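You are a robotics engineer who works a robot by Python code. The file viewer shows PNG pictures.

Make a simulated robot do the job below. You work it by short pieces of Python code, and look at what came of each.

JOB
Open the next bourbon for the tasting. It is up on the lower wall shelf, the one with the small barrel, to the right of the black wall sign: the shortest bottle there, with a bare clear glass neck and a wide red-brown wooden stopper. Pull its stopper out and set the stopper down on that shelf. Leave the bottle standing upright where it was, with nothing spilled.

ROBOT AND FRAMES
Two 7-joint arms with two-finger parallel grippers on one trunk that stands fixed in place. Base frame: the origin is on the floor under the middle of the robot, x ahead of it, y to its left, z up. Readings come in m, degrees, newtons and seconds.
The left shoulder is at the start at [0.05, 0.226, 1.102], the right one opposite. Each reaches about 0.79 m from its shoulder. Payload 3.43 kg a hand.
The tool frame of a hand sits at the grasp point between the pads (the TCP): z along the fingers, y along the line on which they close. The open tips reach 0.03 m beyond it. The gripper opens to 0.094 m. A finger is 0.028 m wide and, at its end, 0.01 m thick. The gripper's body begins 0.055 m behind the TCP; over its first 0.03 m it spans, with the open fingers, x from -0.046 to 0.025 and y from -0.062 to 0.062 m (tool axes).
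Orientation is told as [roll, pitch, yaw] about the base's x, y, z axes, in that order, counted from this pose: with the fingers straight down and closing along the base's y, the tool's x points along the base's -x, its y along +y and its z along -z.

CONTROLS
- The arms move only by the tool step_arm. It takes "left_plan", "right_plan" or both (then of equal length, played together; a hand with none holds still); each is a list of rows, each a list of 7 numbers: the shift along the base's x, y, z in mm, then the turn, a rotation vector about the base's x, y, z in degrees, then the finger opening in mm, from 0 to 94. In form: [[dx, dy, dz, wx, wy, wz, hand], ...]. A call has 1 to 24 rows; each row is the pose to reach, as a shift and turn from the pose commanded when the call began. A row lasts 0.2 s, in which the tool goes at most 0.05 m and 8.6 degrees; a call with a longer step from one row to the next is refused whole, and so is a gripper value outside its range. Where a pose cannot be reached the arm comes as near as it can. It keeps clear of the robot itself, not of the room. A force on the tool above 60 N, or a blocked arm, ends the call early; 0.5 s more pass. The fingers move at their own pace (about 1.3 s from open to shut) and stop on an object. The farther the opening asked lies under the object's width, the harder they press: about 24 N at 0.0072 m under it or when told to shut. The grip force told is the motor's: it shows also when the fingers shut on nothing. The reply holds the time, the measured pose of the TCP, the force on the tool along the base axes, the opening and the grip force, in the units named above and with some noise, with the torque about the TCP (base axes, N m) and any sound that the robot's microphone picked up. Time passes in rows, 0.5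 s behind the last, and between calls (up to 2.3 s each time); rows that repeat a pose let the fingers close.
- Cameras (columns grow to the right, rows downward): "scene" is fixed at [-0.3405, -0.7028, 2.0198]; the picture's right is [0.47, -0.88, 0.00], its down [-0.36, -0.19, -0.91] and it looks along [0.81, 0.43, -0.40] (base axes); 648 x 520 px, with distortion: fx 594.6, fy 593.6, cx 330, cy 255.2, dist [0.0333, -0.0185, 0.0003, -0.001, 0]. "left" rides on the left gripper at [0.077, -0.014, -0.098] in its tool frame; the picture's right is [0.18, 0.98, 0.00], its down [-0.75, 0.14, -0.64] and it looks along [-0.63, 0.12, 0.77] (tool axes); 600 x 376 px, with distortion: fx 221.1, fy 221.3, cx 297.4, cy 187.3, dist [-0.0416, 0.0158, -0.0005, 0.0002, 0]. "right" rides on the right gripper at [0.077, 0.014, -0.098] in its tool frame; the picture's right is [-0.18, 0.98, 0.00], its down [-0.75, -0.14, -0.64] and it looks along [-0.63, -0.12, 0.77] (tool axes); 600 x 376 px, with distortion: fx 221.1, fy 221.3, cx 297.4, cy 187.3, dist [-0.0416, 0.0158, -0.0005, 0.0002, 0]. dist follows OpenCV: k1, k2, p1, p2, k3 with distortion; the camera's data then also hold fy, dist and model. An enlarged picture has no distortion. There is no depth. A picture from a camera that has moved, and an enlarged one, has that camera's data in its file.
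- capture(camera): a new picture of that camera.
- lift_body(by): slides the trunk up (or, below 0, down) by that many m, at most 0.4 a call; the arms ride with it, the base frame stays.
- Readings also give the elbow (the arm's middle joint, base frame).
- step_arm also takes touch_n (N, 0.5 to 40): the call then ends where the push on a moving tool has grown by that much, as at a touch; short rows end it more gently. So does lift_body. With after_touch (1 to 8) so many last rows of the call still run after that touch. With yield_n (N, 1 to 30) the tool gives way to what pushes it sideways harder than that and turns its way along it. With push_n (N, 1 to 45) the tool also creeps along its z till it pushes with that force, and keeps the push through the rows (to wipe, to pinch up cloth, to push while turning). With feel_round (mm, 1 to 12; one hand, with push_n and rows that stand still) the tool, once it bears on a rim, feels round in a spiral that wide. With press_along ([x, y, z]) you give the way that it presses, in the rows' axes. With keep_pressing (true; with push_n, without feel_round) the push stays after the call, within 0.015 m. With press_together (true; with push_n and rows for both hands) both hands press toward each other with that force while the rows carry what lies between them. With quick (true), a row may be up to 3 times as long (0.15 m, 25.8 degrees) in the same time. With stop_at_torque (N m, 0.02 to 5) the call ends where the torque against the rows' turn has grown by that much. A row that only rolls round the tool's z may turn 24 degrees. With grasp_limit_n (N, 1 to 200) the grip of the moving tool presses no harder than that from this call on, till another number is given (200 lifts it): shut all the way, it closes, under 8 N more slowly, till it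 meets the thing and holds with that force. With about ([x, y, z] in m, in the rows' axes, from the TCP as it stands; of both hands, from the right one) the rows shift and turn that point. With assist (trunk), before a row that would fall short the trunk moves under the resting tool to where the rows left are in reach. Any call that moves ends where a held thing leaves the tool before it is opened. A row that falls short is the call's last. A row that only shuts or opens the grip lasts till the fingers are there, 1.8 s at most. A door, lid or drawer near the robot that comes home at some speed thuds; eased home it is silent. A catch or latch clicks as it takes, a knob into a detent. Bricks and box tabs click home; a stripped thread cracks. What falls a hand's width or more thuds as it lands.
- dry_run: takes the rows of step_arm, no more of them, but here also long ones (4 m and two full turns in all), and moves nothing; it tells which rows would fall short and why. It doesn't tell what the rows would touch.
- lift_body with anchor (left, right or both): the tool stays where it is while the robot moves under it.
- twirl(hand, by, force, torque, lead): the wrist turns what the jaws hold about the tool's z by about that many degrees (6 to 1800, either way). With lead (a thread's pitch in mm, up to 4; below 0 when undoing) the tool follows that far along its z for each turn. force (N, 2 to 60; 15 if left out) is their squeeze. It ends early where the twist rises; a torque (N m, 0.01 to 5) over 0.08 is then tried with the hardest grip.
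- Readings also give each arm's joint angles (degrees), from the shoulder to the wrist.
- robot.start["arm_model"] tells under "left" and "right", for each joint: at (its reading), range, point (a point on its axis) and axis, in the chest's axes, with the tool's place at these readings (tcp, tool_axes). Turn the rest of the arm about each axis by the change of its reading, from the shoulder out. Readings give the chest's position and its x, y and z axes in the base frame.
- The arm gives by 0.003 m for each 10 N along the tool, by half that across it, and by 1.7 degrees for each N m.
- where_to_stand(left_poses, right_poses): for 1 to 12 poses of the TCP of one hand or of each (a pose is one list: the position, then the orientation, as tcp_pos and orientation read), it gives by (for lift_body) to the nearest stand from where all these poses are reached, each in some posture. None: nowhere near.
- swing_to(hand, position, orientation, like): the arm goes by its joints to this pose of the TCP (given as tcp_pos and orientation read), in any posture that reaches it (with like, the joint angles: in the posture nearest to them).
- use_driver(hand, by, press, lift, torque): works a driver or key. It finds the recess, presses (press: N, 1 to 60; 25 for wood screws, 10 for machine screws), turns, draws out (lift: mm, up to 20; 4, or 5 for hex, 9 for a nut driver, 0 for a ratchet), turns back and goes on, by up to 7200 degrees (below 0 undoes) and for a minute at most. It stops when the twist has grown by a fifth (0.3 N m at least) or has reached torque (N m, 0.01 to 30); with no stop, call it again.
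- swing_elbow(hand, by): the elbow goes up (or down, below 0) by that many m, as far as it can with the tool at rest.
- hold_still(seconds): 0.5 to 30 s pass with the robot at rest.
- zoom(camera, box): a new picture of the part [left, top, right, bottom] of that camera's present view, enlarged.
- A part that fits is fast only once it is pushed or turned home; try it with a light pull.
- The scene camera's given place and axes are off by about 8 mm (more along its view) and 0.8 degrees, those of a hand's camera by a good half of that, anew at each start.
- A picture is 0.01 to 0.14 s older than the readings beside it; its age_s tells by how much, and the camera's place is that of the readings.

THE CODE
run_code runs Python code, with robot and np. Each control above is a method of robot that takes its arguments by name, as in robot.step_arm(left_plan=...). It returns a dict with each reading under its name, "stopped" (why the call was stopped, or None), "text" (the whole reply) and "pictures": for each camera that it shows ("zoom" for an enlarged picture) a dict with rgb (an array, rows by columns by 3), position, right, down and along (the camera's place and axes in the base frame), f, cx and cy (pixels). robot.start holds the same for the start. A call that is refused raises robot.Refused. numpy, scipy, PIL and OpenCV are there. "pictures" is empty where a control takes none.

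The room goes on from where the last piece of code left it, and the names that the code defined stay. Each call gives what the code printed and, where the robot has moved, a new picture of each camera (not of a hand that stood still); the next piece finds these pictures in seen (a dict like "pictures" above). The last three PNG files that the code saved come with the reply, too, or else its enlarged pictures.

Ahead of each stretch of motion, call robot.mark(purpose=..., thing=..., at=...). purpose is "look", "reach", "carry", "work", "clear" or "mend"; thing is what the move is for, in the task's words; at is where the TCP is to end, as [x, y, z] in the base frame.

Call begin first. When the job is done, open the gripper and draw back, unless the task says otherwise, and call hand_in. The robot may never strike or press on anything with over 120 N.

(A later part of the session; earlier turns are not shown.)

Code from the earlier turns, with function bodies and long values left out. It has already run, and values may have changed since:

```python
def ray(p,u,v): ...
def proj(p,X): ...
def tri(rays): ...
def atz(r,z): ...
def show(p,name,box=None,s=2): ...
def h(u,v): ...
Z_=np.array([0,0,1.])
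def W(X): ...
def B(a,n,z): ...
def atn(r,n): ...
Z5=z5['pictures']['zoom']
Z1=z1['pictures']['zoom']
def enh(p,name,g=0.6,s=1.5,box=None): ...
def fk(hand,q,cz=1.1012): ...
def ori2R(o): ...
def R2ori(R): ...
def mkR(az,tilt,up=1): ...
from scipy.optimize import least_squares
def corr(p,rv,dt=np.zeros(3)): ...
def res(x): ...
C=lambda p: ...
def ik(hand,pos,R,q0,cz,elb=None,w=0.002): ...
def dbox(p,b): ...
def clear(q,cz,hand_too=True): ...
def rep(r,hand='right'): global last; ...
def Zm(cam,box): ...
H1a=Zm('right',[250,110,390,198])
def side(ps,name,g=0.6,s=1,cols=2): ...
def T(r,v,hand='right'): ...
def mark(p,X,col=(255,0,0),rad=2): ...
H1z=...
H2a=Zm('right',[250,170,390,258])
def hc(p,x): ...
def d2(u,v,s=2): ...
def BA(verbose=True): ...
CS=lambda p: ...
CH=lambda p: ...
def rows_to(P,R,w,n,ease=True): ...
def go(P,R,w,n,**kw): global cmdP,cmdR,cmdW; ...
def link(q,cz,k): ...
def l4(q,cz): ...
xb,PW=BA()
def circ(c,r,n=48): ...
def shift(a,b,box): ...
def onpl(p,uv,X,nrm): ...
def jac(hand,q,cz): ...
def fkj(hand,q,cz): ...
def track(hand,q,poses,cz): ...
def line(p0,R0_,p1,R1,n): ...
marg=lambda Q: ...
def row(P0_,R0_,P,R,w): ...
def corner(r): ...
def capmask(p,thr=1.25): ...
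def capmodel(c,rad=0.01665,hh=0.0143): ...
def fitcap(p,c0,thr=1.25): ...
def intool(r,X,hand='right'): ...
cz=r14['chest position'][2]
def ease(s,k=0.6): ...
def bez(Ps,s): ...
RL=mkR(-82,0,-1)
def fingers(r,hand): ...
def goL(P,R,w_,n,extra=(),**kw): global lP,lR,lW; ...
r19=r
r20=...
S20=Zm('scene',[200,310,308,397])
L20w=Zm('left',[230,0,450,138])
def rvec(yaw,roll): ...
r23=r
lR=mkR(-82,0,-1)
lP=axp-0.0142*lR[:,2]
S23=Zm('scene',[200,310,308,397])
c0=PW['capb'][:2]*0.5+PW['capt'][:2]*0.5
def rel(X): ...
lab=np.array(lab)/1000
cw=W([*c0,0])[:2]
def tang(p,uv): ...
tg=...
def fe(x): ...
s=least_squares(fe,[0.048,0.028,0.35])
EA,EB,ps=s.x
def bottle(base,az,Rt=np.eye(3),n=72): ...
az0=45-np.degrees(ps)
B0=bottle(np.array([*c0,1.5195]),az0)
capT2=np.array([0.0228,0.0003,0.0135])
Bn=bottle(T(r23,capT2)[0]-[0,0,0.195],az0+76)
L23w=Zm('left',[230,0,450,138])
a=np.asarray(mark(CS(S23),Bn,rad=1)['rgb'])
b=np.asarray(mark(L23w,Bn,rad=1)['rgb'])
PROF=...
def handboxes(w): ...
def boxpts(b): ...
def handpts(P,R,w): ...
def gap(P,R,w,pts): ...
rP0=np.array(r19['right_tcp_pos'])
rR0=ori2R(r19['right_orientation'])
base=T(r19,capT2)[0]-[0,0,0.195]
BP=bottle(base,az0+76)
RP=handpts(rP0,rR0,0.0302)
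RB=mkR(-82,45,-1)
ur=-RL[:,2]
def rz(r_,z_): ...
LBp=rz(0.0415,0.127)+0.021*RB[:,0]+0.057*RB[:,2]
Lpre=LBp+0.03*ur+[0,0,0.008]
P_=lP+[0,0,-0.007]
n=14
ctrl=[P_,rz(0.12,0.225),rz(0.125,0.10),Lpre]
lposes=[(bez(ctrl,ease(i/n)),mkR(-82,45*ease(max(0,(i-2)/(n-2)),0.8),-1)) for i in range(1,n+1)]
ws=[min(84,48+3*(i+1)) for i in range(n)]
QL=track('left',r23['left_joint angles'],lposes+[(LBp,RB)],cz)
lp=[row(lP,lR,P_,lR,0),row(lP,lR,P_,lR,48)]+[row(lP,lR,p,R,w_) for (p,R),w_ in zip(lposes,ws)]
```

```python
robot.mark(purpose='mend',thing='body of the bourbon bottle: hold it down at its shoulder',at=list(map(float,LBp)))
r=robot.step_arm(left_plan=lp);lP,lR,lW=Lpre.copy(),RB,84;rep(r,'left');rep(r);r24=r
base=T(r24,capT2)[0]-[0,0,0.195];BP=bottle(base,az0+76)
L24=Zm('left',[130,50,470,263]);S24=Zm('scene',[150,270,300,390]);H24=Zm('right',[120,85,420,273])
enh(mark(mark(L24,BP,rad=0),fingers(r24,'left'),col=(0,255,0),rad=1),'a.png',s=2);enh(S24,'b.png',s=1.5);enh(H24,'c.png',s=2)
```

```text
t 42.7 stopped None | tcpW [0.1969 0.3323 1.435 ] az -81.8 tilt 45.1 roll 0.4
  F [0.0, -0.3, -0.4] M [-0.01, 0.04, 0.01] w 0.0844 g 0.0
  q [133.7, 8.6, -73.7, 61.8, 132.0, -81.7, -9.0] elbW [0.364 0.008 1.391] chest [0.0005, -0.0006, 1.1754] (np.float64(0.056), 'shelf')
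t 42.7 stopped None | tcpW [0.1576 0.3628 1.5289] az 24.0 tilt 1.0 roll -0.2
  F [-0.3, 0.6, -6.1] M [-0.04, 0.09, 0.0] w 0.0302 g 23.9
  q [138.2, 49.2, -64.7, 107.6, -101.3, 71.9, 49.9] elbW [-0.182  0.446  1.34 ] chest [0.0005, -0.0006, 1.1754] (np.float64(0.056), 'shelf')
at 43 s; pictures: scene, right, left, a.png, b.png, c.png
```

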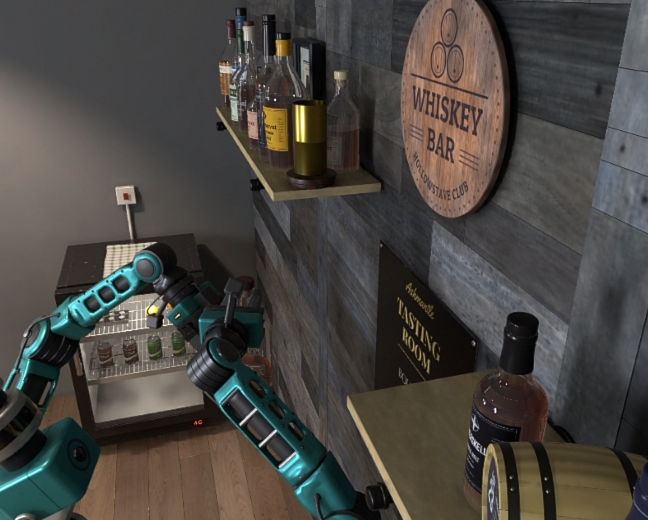

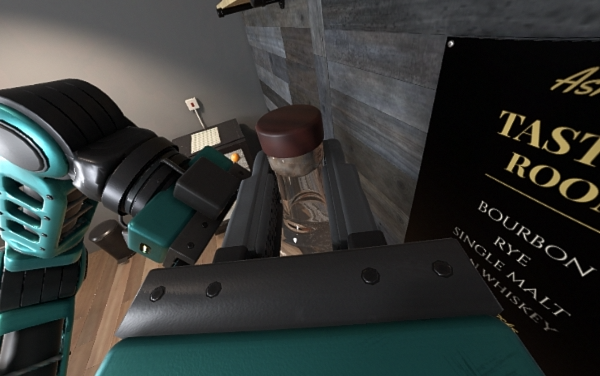

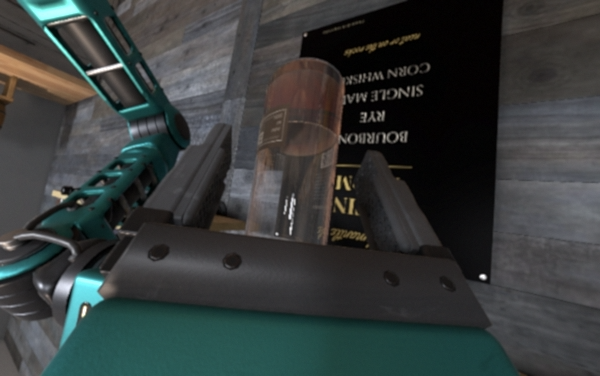

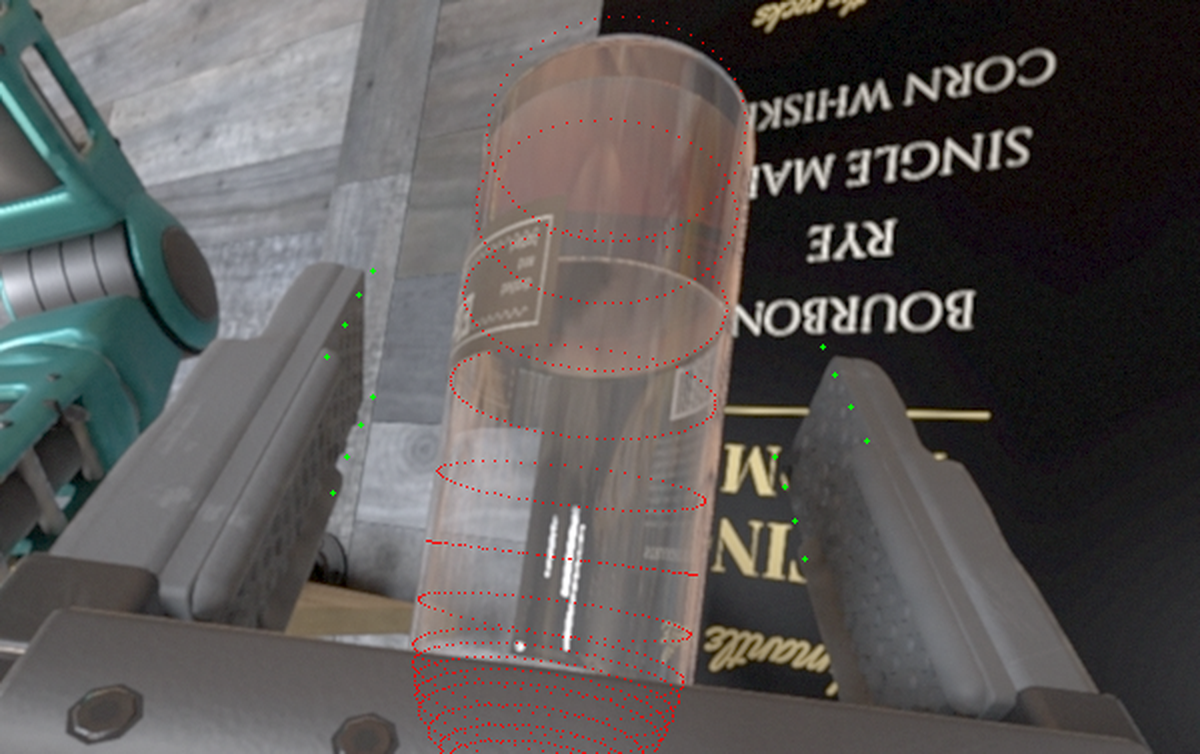

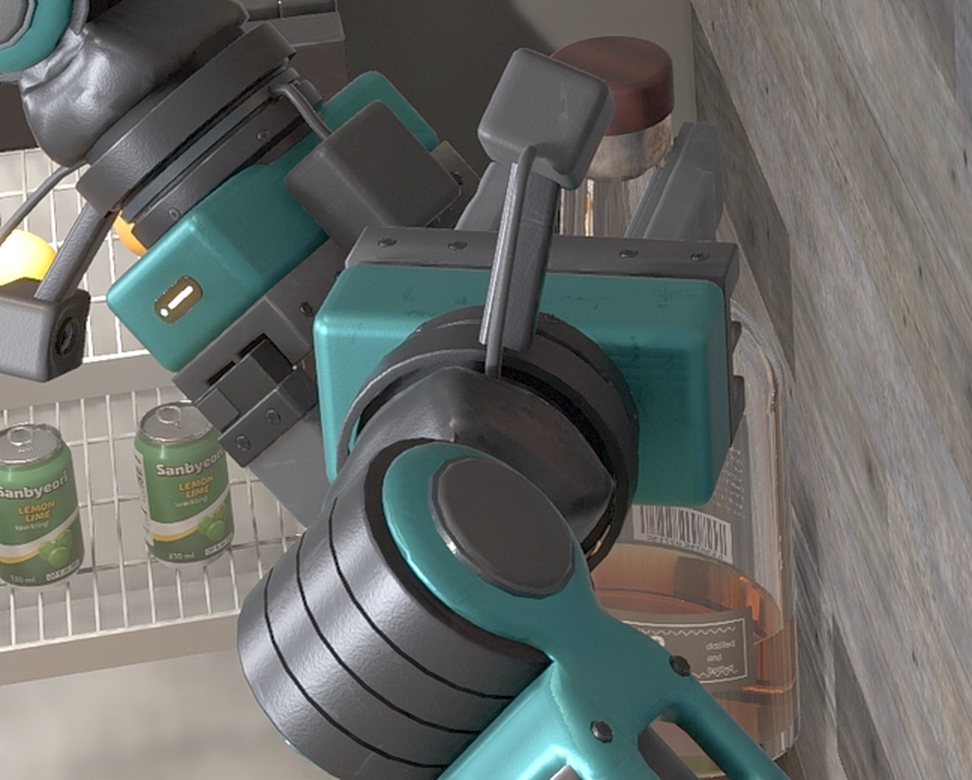

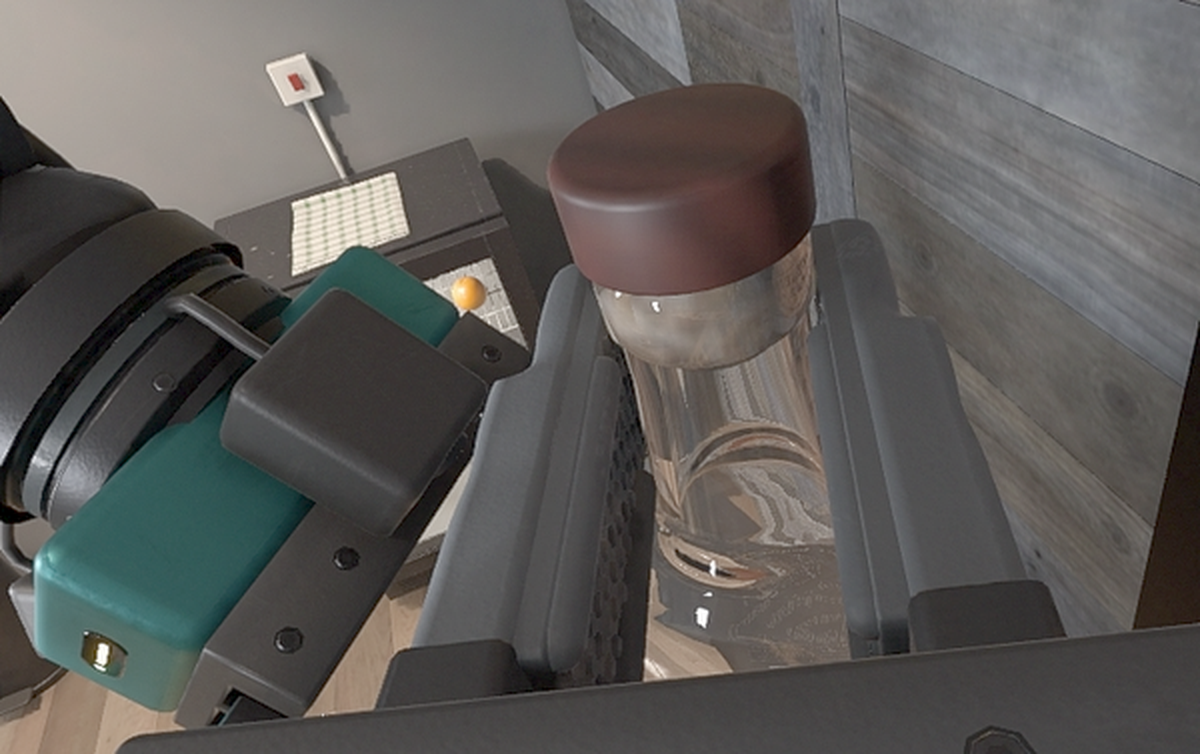

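```python
LBp=rz(0.0415,0.127)+0.021*RB[:,0]+0.057*RB[:,2]+0.0005*RB[:,1]
dv=LBp-lP;Ln=np.linalg.norm(dv);u_=dv/Ln;print(Ln)
ds=list(np.linspace(0,Ln-0.005,6)[1:])+[Ln-0.005+0.001*i for i in range(1,9)]
rows=[row(lP,lR,lP+u_*d,RB,max(72,84-2.4*(i+1))) for i,d in enumerate(ds)]
robot.mark(purpose='reach',thing='body of the bourbon bottle: hold it down at its shoulder',at=list(map(float,LBp)))
r=robot.step_arm(left_plan=rows,touch_n=1.8);rep(r,'left');rep(r);r25=r
lP=np.array(r['left_tcp_pos']);print('r,z',(lP-base)@ur,(lP-base)[2],(lP-base)@RB[:,1])
BP=bottle(T(r25,capT2)[0]-[0,0,0.195],az0+76)
L25=Zm('left',[130,50,470,263]);H25=Zm('right',[120,85,420,273])
enh(mark(mark(L25,BP,rad=0),fingers(r25,'left'),col=(0,255,0),rad=1),'a.png',s=2);enh(H25,'c.png',s=2)
```

```text
0.031227810914763395
t 44.6 stopped stopped in row 7 (left hand): the force on the tool changed by as much as was asked; the commanded pose now lies on the row's line, as far along as the tool got | tcpW [0.183  0.3507 1.429 ] az -81.9 tilt 45.2 roll 0.2
  F [0.2, 0.8, 0.6] M [-0.03, 0.01, 0.06] w 0.0712 g 0.1
  q [133.9, 5.0, -75.4, 59.0, 132.4, -80.0, -9.6] elbW [0.353 0.021 1.392] chest [0.0012, 0.0001, 1.1743] (np.float64(0.057), 'shelf')
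t 44.6 stopped stopped in row 7 (left hand): the force on the tool changed by as much as was asked; the commanded pose now lies on the row's line, as far along as the tool got | tcpW [0.1575 0.3627 1.5289] az 23.9 tilt 1.0 roll -0.2
  F [-0.1, 0.2, -5.7] M [-0.05, 0.08, -0.02] w 0.0302 g 23.9
  q [138.2, 49.1, -64.7, 107.4, -101.3, 72.0, 49.7] elbW [-0.183  0.443  1.337] chest [0.0012, 0.0001, 1.1743] (np.float64(0.057), 'shelf')
r,z 0.02147284550314137 0.07253509622110244 -0.0004579974204710056
at 45 s; pictures: scene, left, a.png, c.png
```

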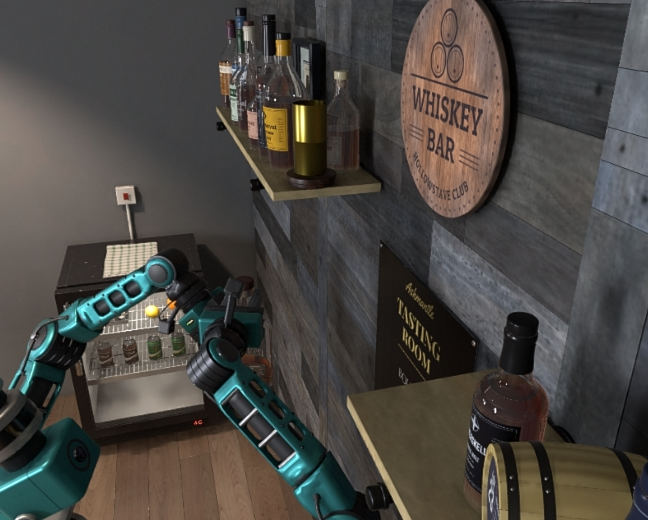

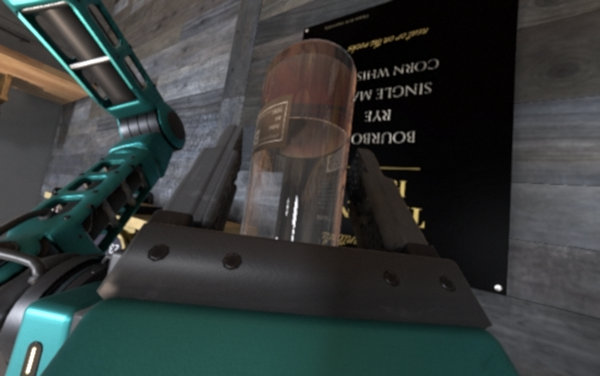

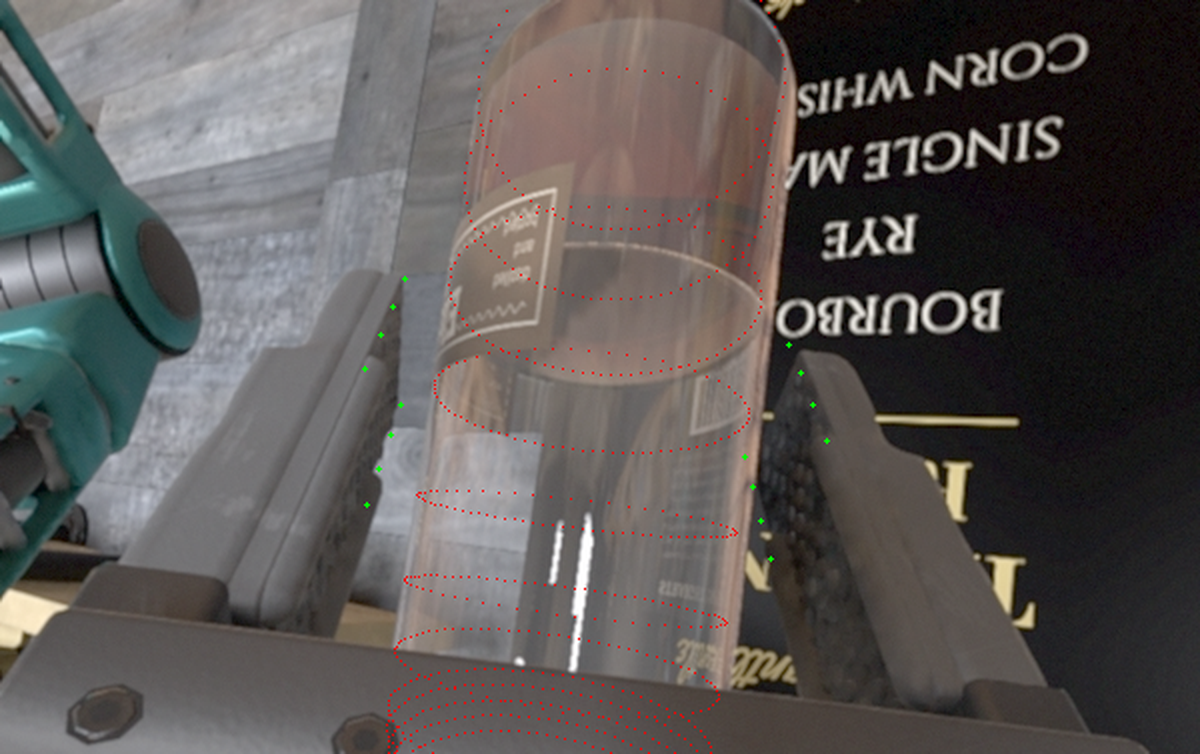

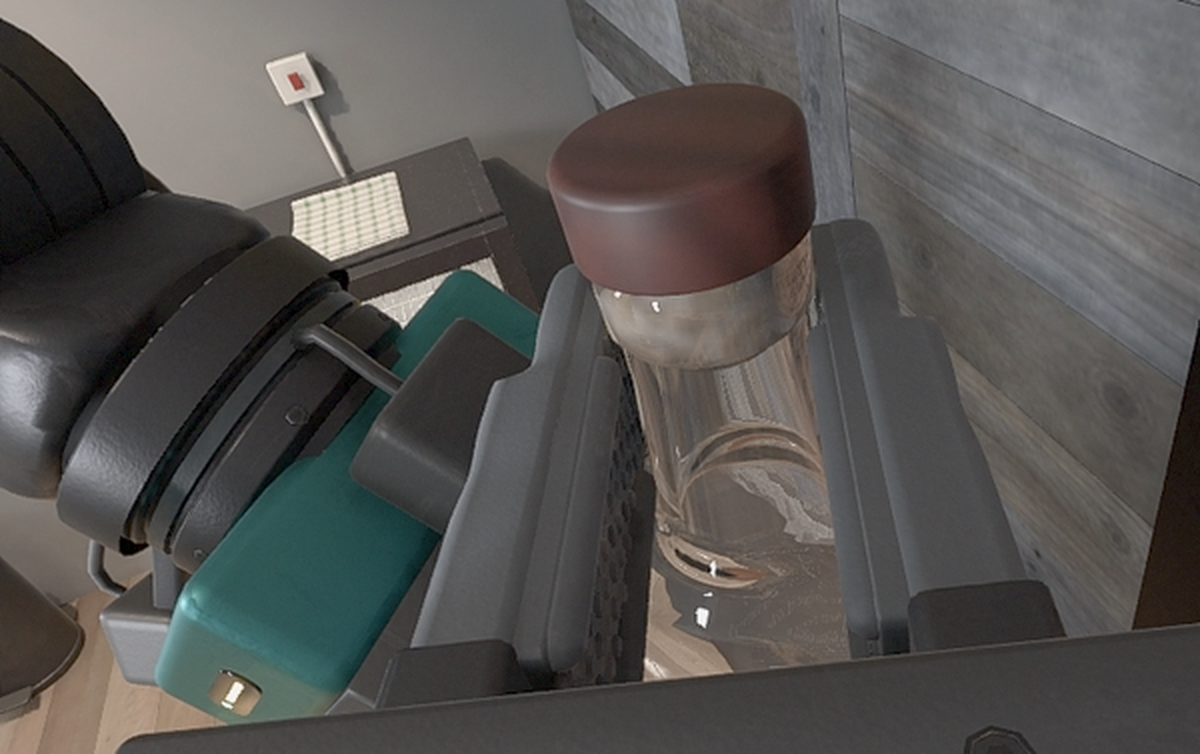

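```python
rows=[row(lP,lR,lP+u_*0.001*i+RB[:,1]*0.0015*min(1,i/3),RB,72) for i in range(1,8)]
r=robot.step_arm(left_plan=rows,touch_n=3);rep(r,'left');rep(r);r26=r
lP=np.array(r['left_tcp_pos']);print('r,z',(lP-base)@ur,(lP-base)[2],(lP-base)@RB[:,1])
BP=bottle(T(r26,capT2)[0]-[0,0,0.195],az0+76)
L26=Zm('left',[130,50,470,263]);H26=Zm('right',[120,85,420,273])
enh(mark(mark(L26,BP,rad=0),fingers(r26,'left'),col=(0,255,0),rad=1),'a.png',s=2);enh(H26,'c.png',s=2)
```

```text
t 45.9 stopped stopped in row 4 (left hand): the force on the tool changed by as much as was asked; the commanded pose now lies on the row's line, as far along as the tool got | tcpW [0.1843 0.3531 1.4297] az -81.9 tilt 45.1 roll 0.3
  F [0.1, 0.2, -0.4] M [-0.01, -0.02, -0.01] w 0.0712 g 0.0
  q [133.9, 4.6, -75.2, 58.3, 132.2, -80.2, -9.8] elbW [0.352 0.026 1.388] chest [0.0012, 0.0001, 1.1743] (np.float64(0.057), 'shelf')
t 45.9 stopped stopped in row 4 (left hand): the force on the tool changed by as much as was asked; the commanded pose now lies on the row's line, as far along as the tool got | tcpW [0.159  0.3637 1.5296] az 23.9 tilt 1.0 roll -0.2
  F [0.8, -0.5, -5.1] M [-0.06, 0.02, -0.01] w 0.0302 g 23.6
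  q [138.1, 49.1, -64.7, 107.4, -101.4, 71.9, 49.7] elbW [-0.182  0.446  1.337] chest [0.0012, 0.0001, 1.1743] (np.float64(0.057), 'shelf')
r,z 0.020417807792526096 0.07323509622110236 0.002019278387585022
at 46 s; pictures: scene, a.png, c.png
```

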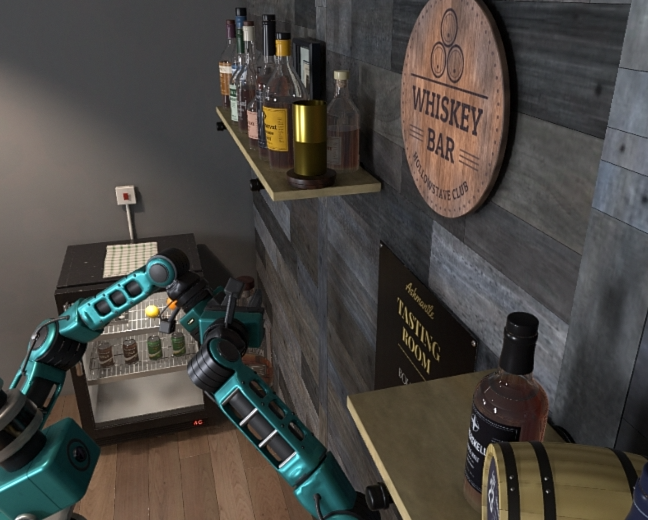

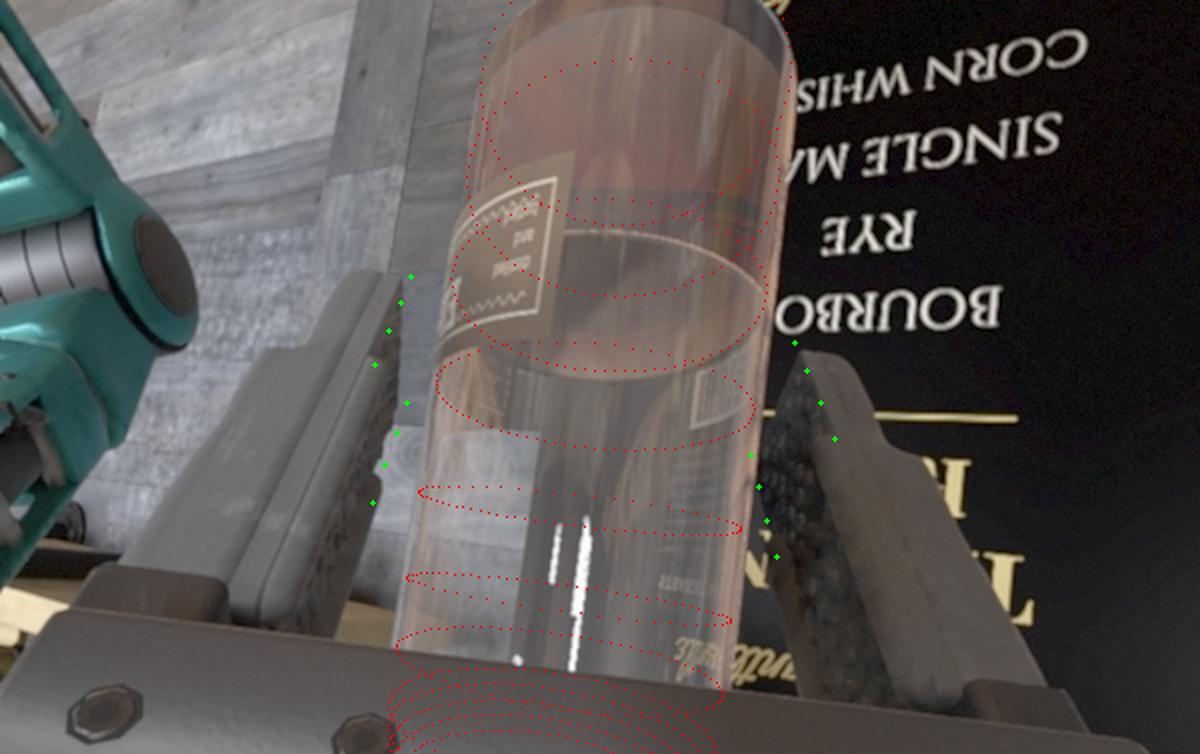

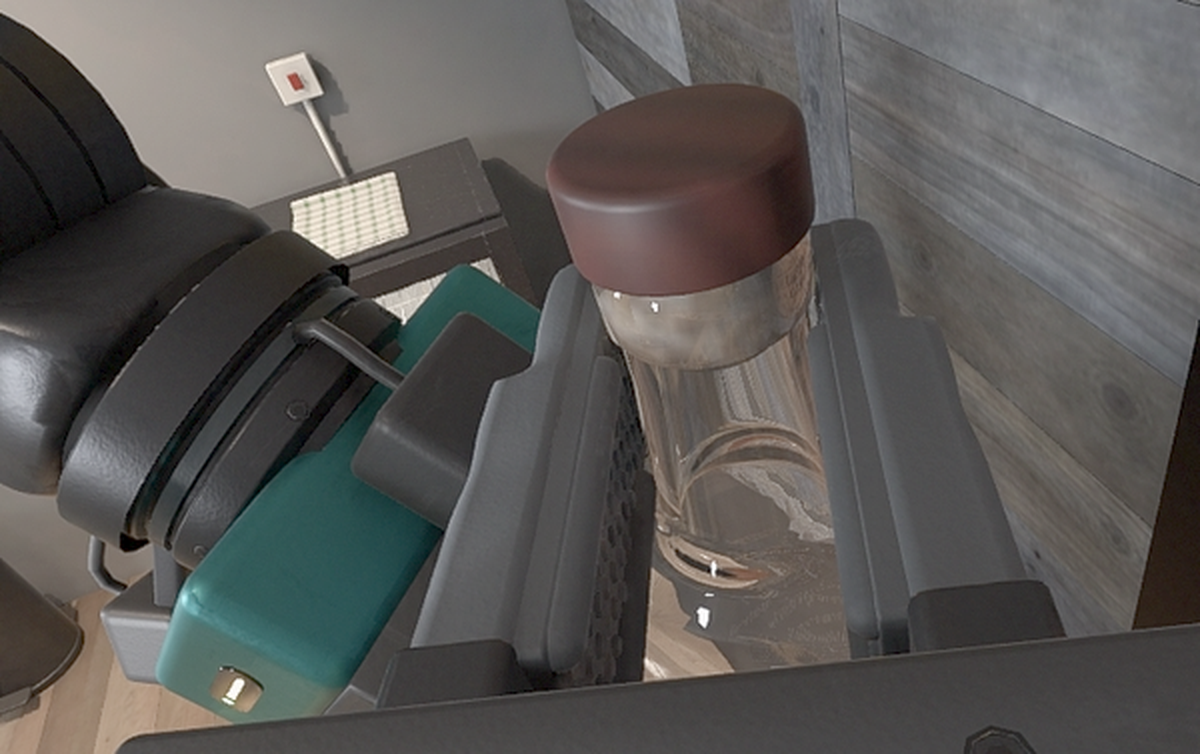

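```python
r=robot.step_arm(left_plan=[[0,0,0,0,0,0,0]]*2);lW=0;rep(r,'left');rep(r);r27=r;print(r.get('left_mean force'),r.get('right_mean force'))
L27=Zm('left',[130,50,470,263]);H27=Zm('right',[190,85,410,223])
enh(L27,'a.png',s=2);enh(H27,'c.png',s=1.5)
```

```text
t 47.4 stopped None | tcpW [0.1844 0.3531 1.4295] az -82.0 tilt 45.0 roll 0.2
  F [-0.5, -0.1, 0.1] M [0.03, 0.01, 0.05] w 0.0592 g 24.0
  q [133.8, 4.6, -75.2, 58.4, 132.1, -80.1, -9.7] elbW [0.352 0.026 1.388] chest [0.0012, 0.0002, 1.1743] (np.float64(0.057), 'shelf')
t 47.4 stopped None | tcpW [0.1589 0.3637 1.5295] az 23.8 tilt 1.1 roll -0.2
  F [0.4, -0.5, -7.0] M [-0.03, 0.08, -0.03] w 0.0302 g 24.0
  q [138.1, 49.2, -64.7, 107.4, -101.3, 71.9, 49.6] elbW [-0.185  0.443  1.337] chest [0.0012, 0.0002, 1.1743] (np.float64(0.057), 'shelf')
[-0.31, 0.26, 0.34] [0.06, -0.35, -6.0]
at 47 s; pictures: scene, left, a.png, c.png
```

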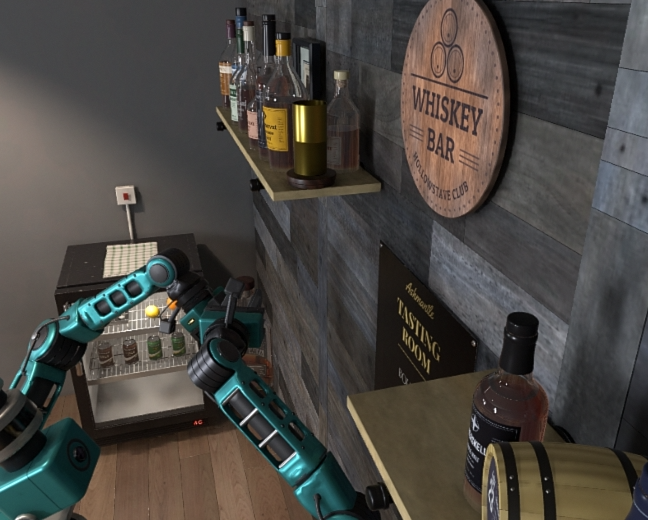

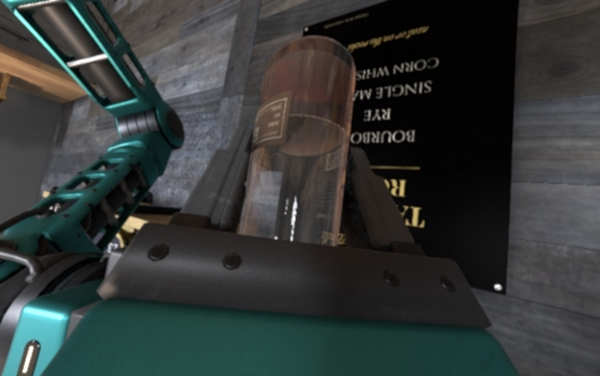

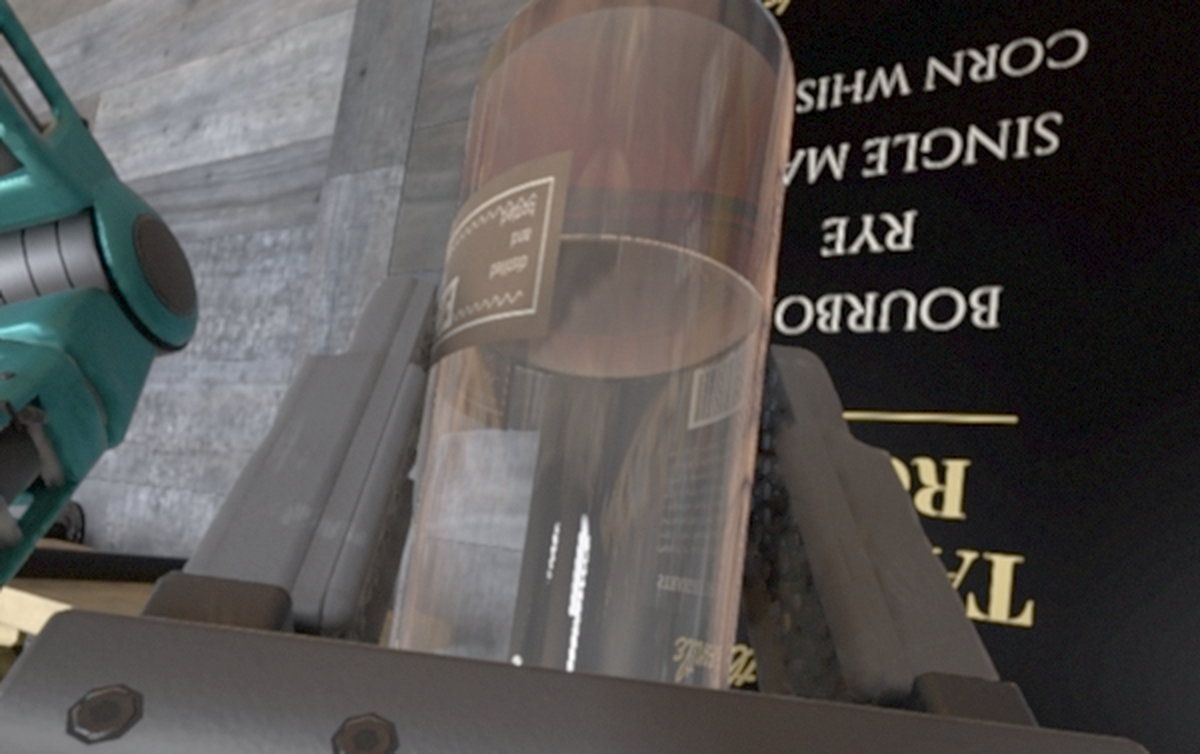

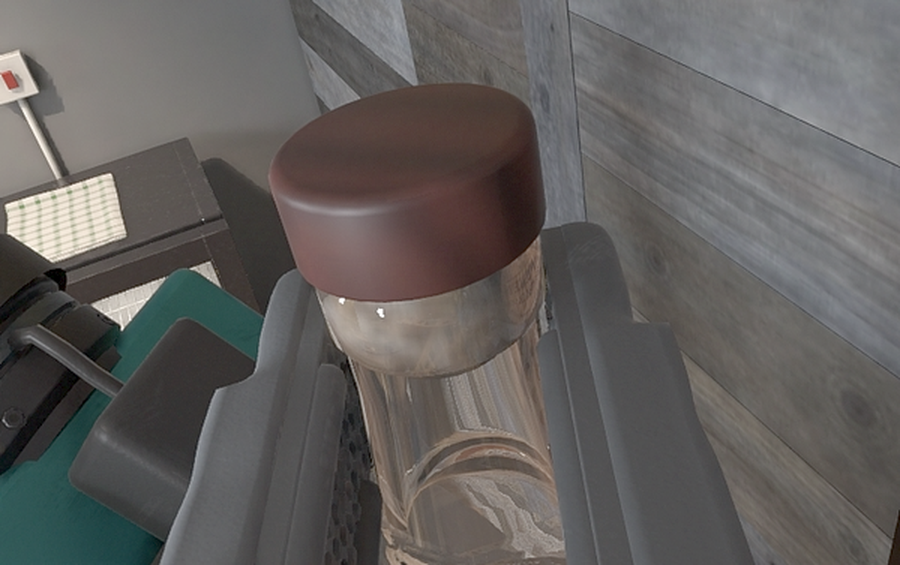

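```python
cmdP=np.array(r27['right_tcp_pos'])
robot.mark(purpose='work',thing='wooden stopper: pull it out by its rim',at=list(map(float,cmdP+[0,0,0.05])))
r=robot.step_arm(right_plan=[[0,0,z,0,0,0,0] for z in (0.5,3,6,9,12,14)],grasp_limit_n=8);cmdP=cmdP+[0,0,0.014];rep(r,'left');rep(r);r28=r
L28=Zm('left',[130,50,470,263]);H28=Zm('right',[190,85,410,223]);S28=Zm('scene',[180,245,288,332])
side([L27,L28],'a.png');side([H27,H28],'b.png');enh(S28,'c.png',s=1)
```

```text
t 49.1 stopped None | tcpW [0.1846 0.3536 1.432 ] az -81.9 tilt 44.9 roll 0.2
  F [-0.9, -1.0, 5.8] M [0.01, 0.01, 0.01] w 0.0592 g 24.0
  q [133.9, 4.6, -75.1, 58.1, 132.2, -80.2, -9.8] elbW [0.352 0.026 1.388] chest [0.0012, 0.0002, 1.1743] (np.float64(0.051), 'shelf')
t 49.1 stopped None | tcpW [0.1589 0.3618 1.5417] az 23.9 tilt 1.5 roll -0.0
  F [0.7, 1.0, -11.4] M [-0.13, 0.08, -0.02] w 0.0284 g 7.0
  q [139.1, 47.4, -64.5, 104.2, -100.5, 72.9, 47.8] elbW [-0.178  0.442  1.346] chest [0.0012, 0.0002, 1.1743] (np.float64(0.051), 'shelf')
at 49 s; pictures: scene, right, a.png, b.png, c.png
```

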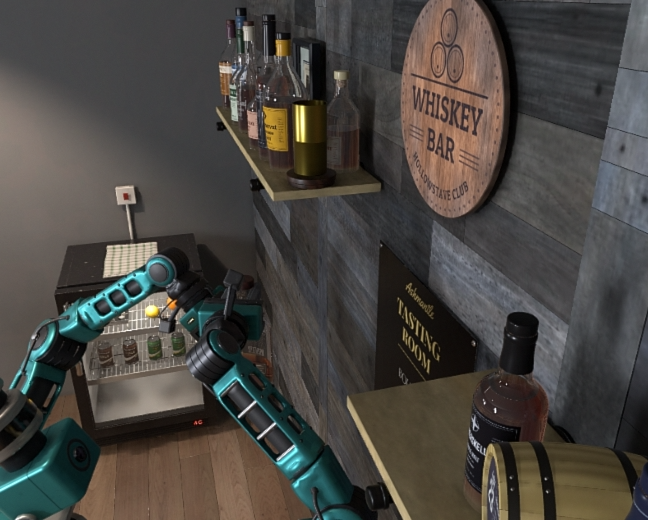

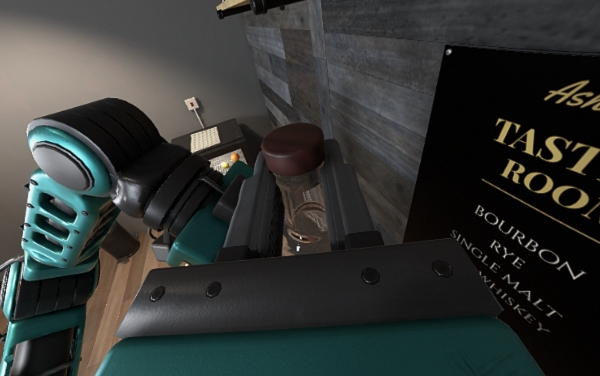

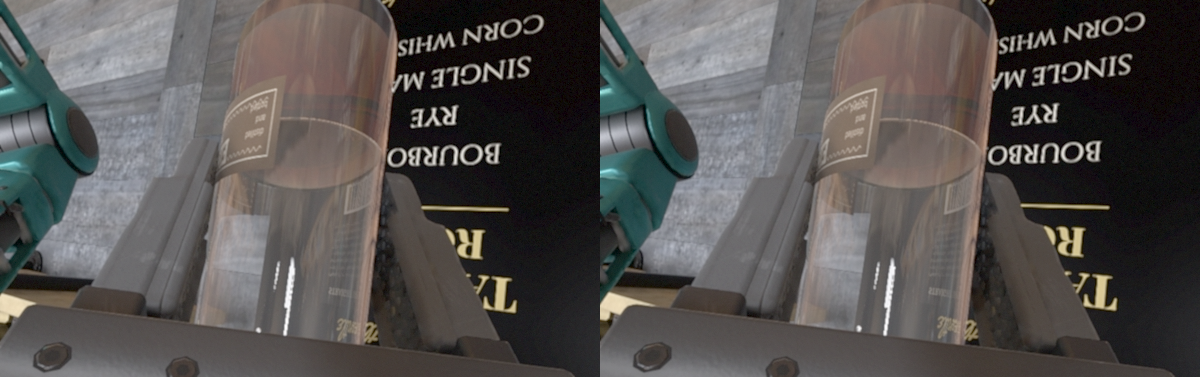

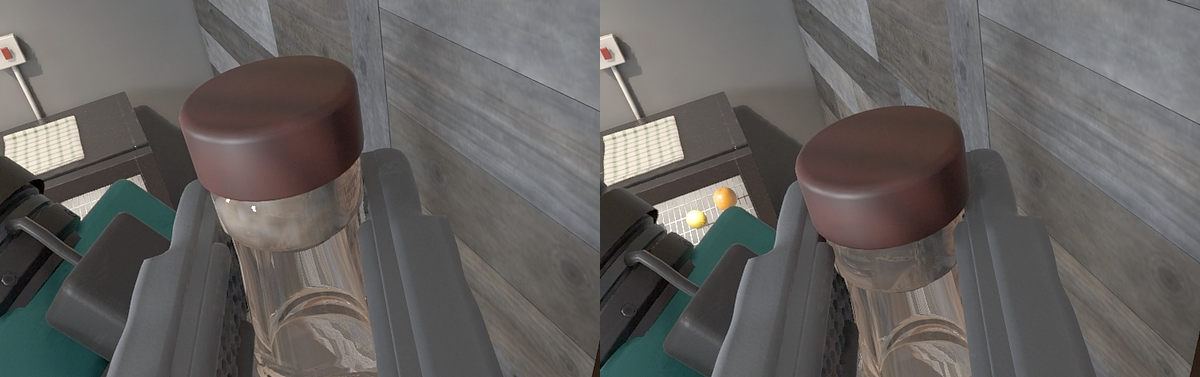

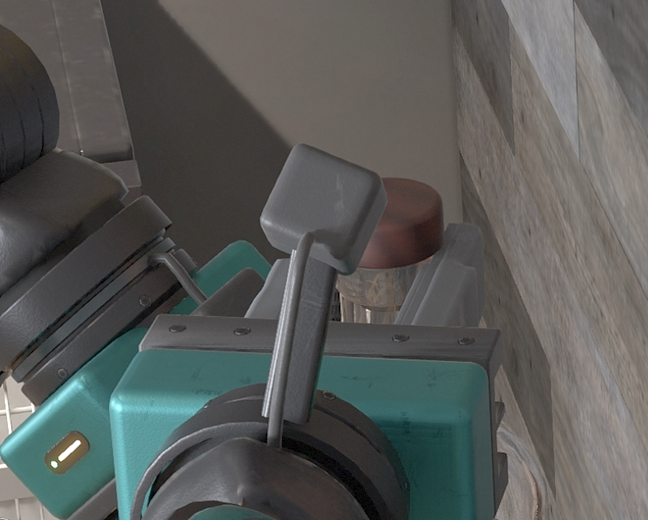

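```python
def pull(dz,n=4,dxy=(0,0)):
    global cmdP
    d=np.array([*dxy,dz],float)
    r=robot.step_arm(right_plan=[[*map(float,d*i/n),0,0,0,0] for i in range(1,n+1)]);cmdP=cmdP+d/1000;rep(r,'left');rep(r)
    print([l for l in r['text'].split('\n') if 'sound' in l or 'heard' in l])
    a=Zm('left',[130,50,470,263]);b=Zm('right',[190,85,410,223]);c=Zm('scene',[180,235,288,322])
    side([L28,a],'a.png');side([H28,b],'b.png');enh(c,'c.png',s=1);return r
r29=pull(8)
```

```text
t 50.7 stopped None | tcpW [0.1836 0.3538 1.4262] az -82.1 tilt 45.1 roll 0.1
  F [-0.7, 3.1, -6.4] M [-0.09, 0.05, -0.03] w 0.0592 g 24.3
  q [133.6, 4.7, -75.3, 58.8, 132.0, -79.9, -9.7] elbW [0.35  0.026 1.385] chest [0.0012, 0.0001, 1.1743] (np.float64(0.047), 'shelf')
t 50.7 stopped None | tcpW [0.1551 0.3636 1.5539] az 23.6 tilt 0.8 roll -0.0
  F [-0.1, -2.7, 1.9] M [-0.07, -0.07, -0.01] w 0.0273 g 6.7
  q [139.9, 46.4, -64.1, 101.9, -100.4, 73.2, 46.6] elbW [-0.174  0.437  1.348] chest [0.0012, 0.0001, 1.1743] (np.float64(0.047), 'shelf')
['heard: pop']
at 51 s; pictures: scene, right, left, a.png, b.png, c.png
```

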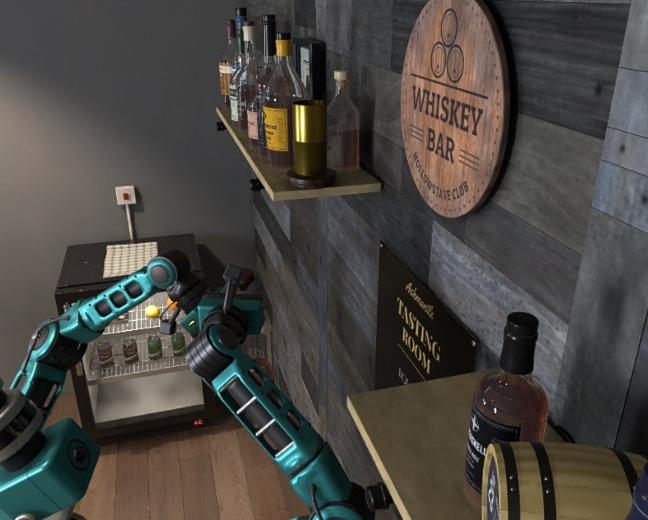

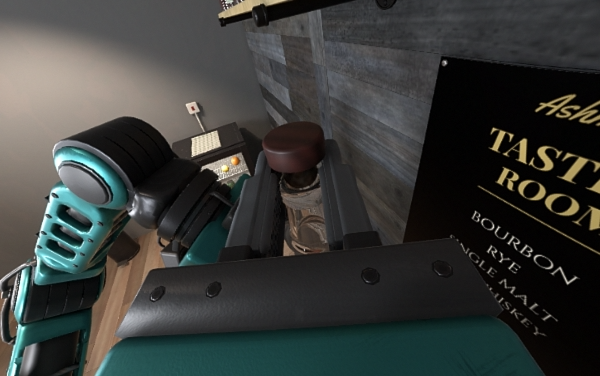

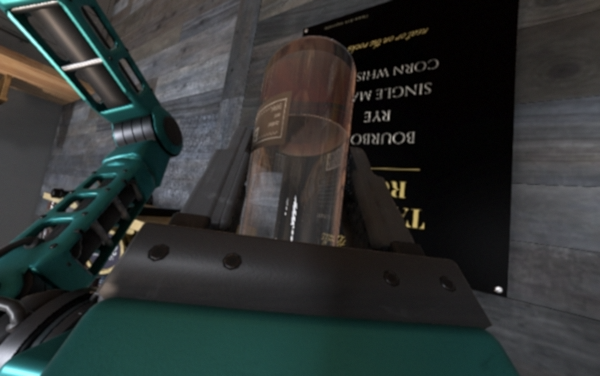

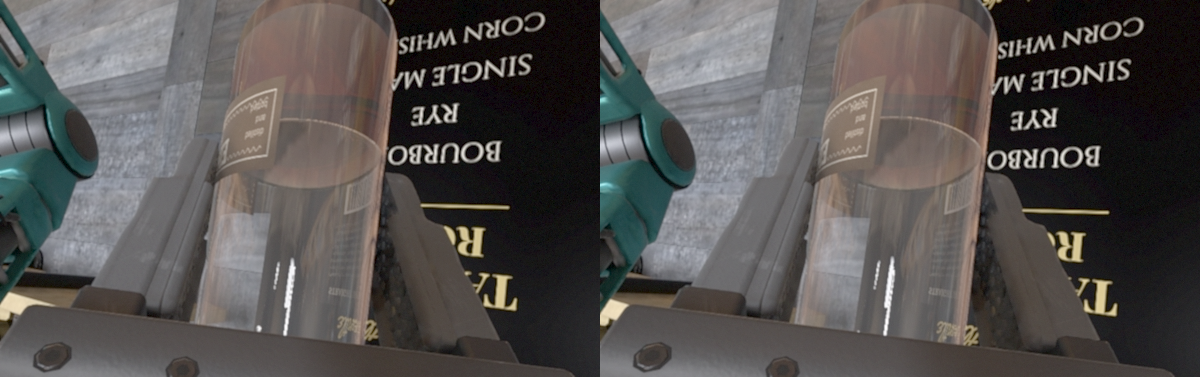

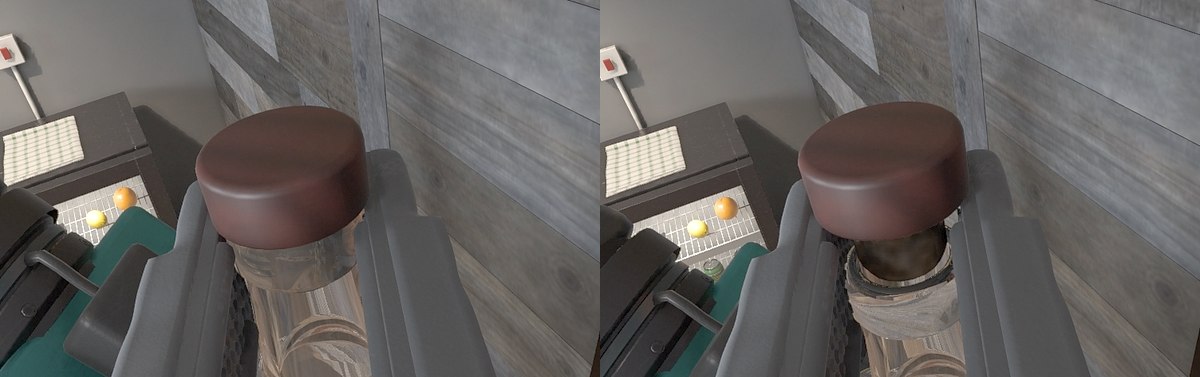

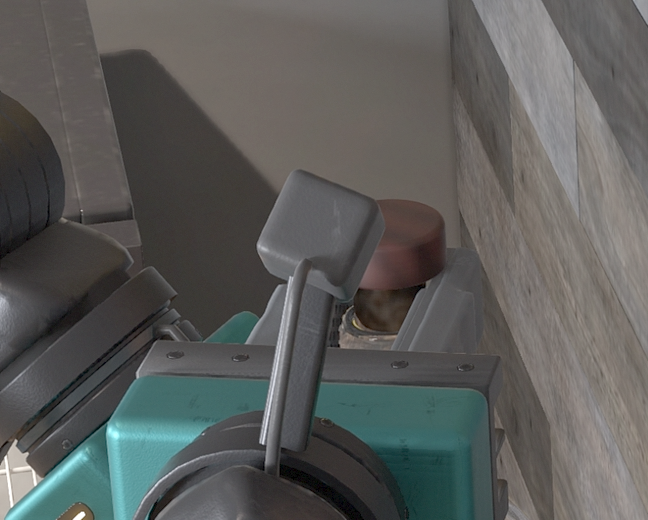

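```python
rows=[[0,-1,1,0,0,0,0],[0,-1.8,3,0,0,0,0]]+[[0,-1.8,z,0,0,0,0] for z in (6,9,12,15,18,21)]
r=robot.step_arm(right_plan=rows);rep(r,'left');rep(r);r30=r;print([l for l in r['text'].split('\n') if 'heard' in l])
cmdP=np.array(r['right_tcp_pos']) if r['stopped'] else cmdP+[0,-0.0018,0.021]
L30=Zm('left',[130,50,470,263]);H30=Zm('right',[200,105,410,237]);S30=Zm('scene',[180,225,288,312])
side([L28,L30],'a.png');enh(H30,'b.png',s=2);enh(S30,'c.png',s=1.5)
```

```text
t 53.2 stopped stopped in row 8 (right hand): the held thing left the tool; the commanded pose is now the measured one | tcpW [0.1831 0.3538 1.4265] az -81.8 tilt 45.7 roll 0.3
  F [0.3, 0.5, -5.4] M [0.1, 0.04, -0.04] w 0.0592 g 23.8
  q [133.6, 4.4, -75.4, 58.5, 131.9, -80.2, -9.8] elbW [0.349 0.026 1.386] chest [0.0013, 0.0002, 1.1743] (np.float64(0.039), 'shelf')
t 53.2 stopped stopped in row 8 (right hand): the held thing left the tool; the commanded pose is now the measured one | tcpW [0.1578 0.3627 1.5709] az 23.8 tilt 1.0 roll -0.2
  F [0.1, -0.2, 0.3] M [0.01, -0.01, 0.03] w 0.0191 g 6.6
  q [141.1, 44.0, -63.7, 97.0, -99.6, 74.1, 44.1] elbW [-0.166  0.436  1.361] chest [0.0013, 0.0002, 1.1743] (np.float64(0.039), 'shelf')
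[]
at 53 s; pictures: scene, right, a.png, b.png, c.png
```

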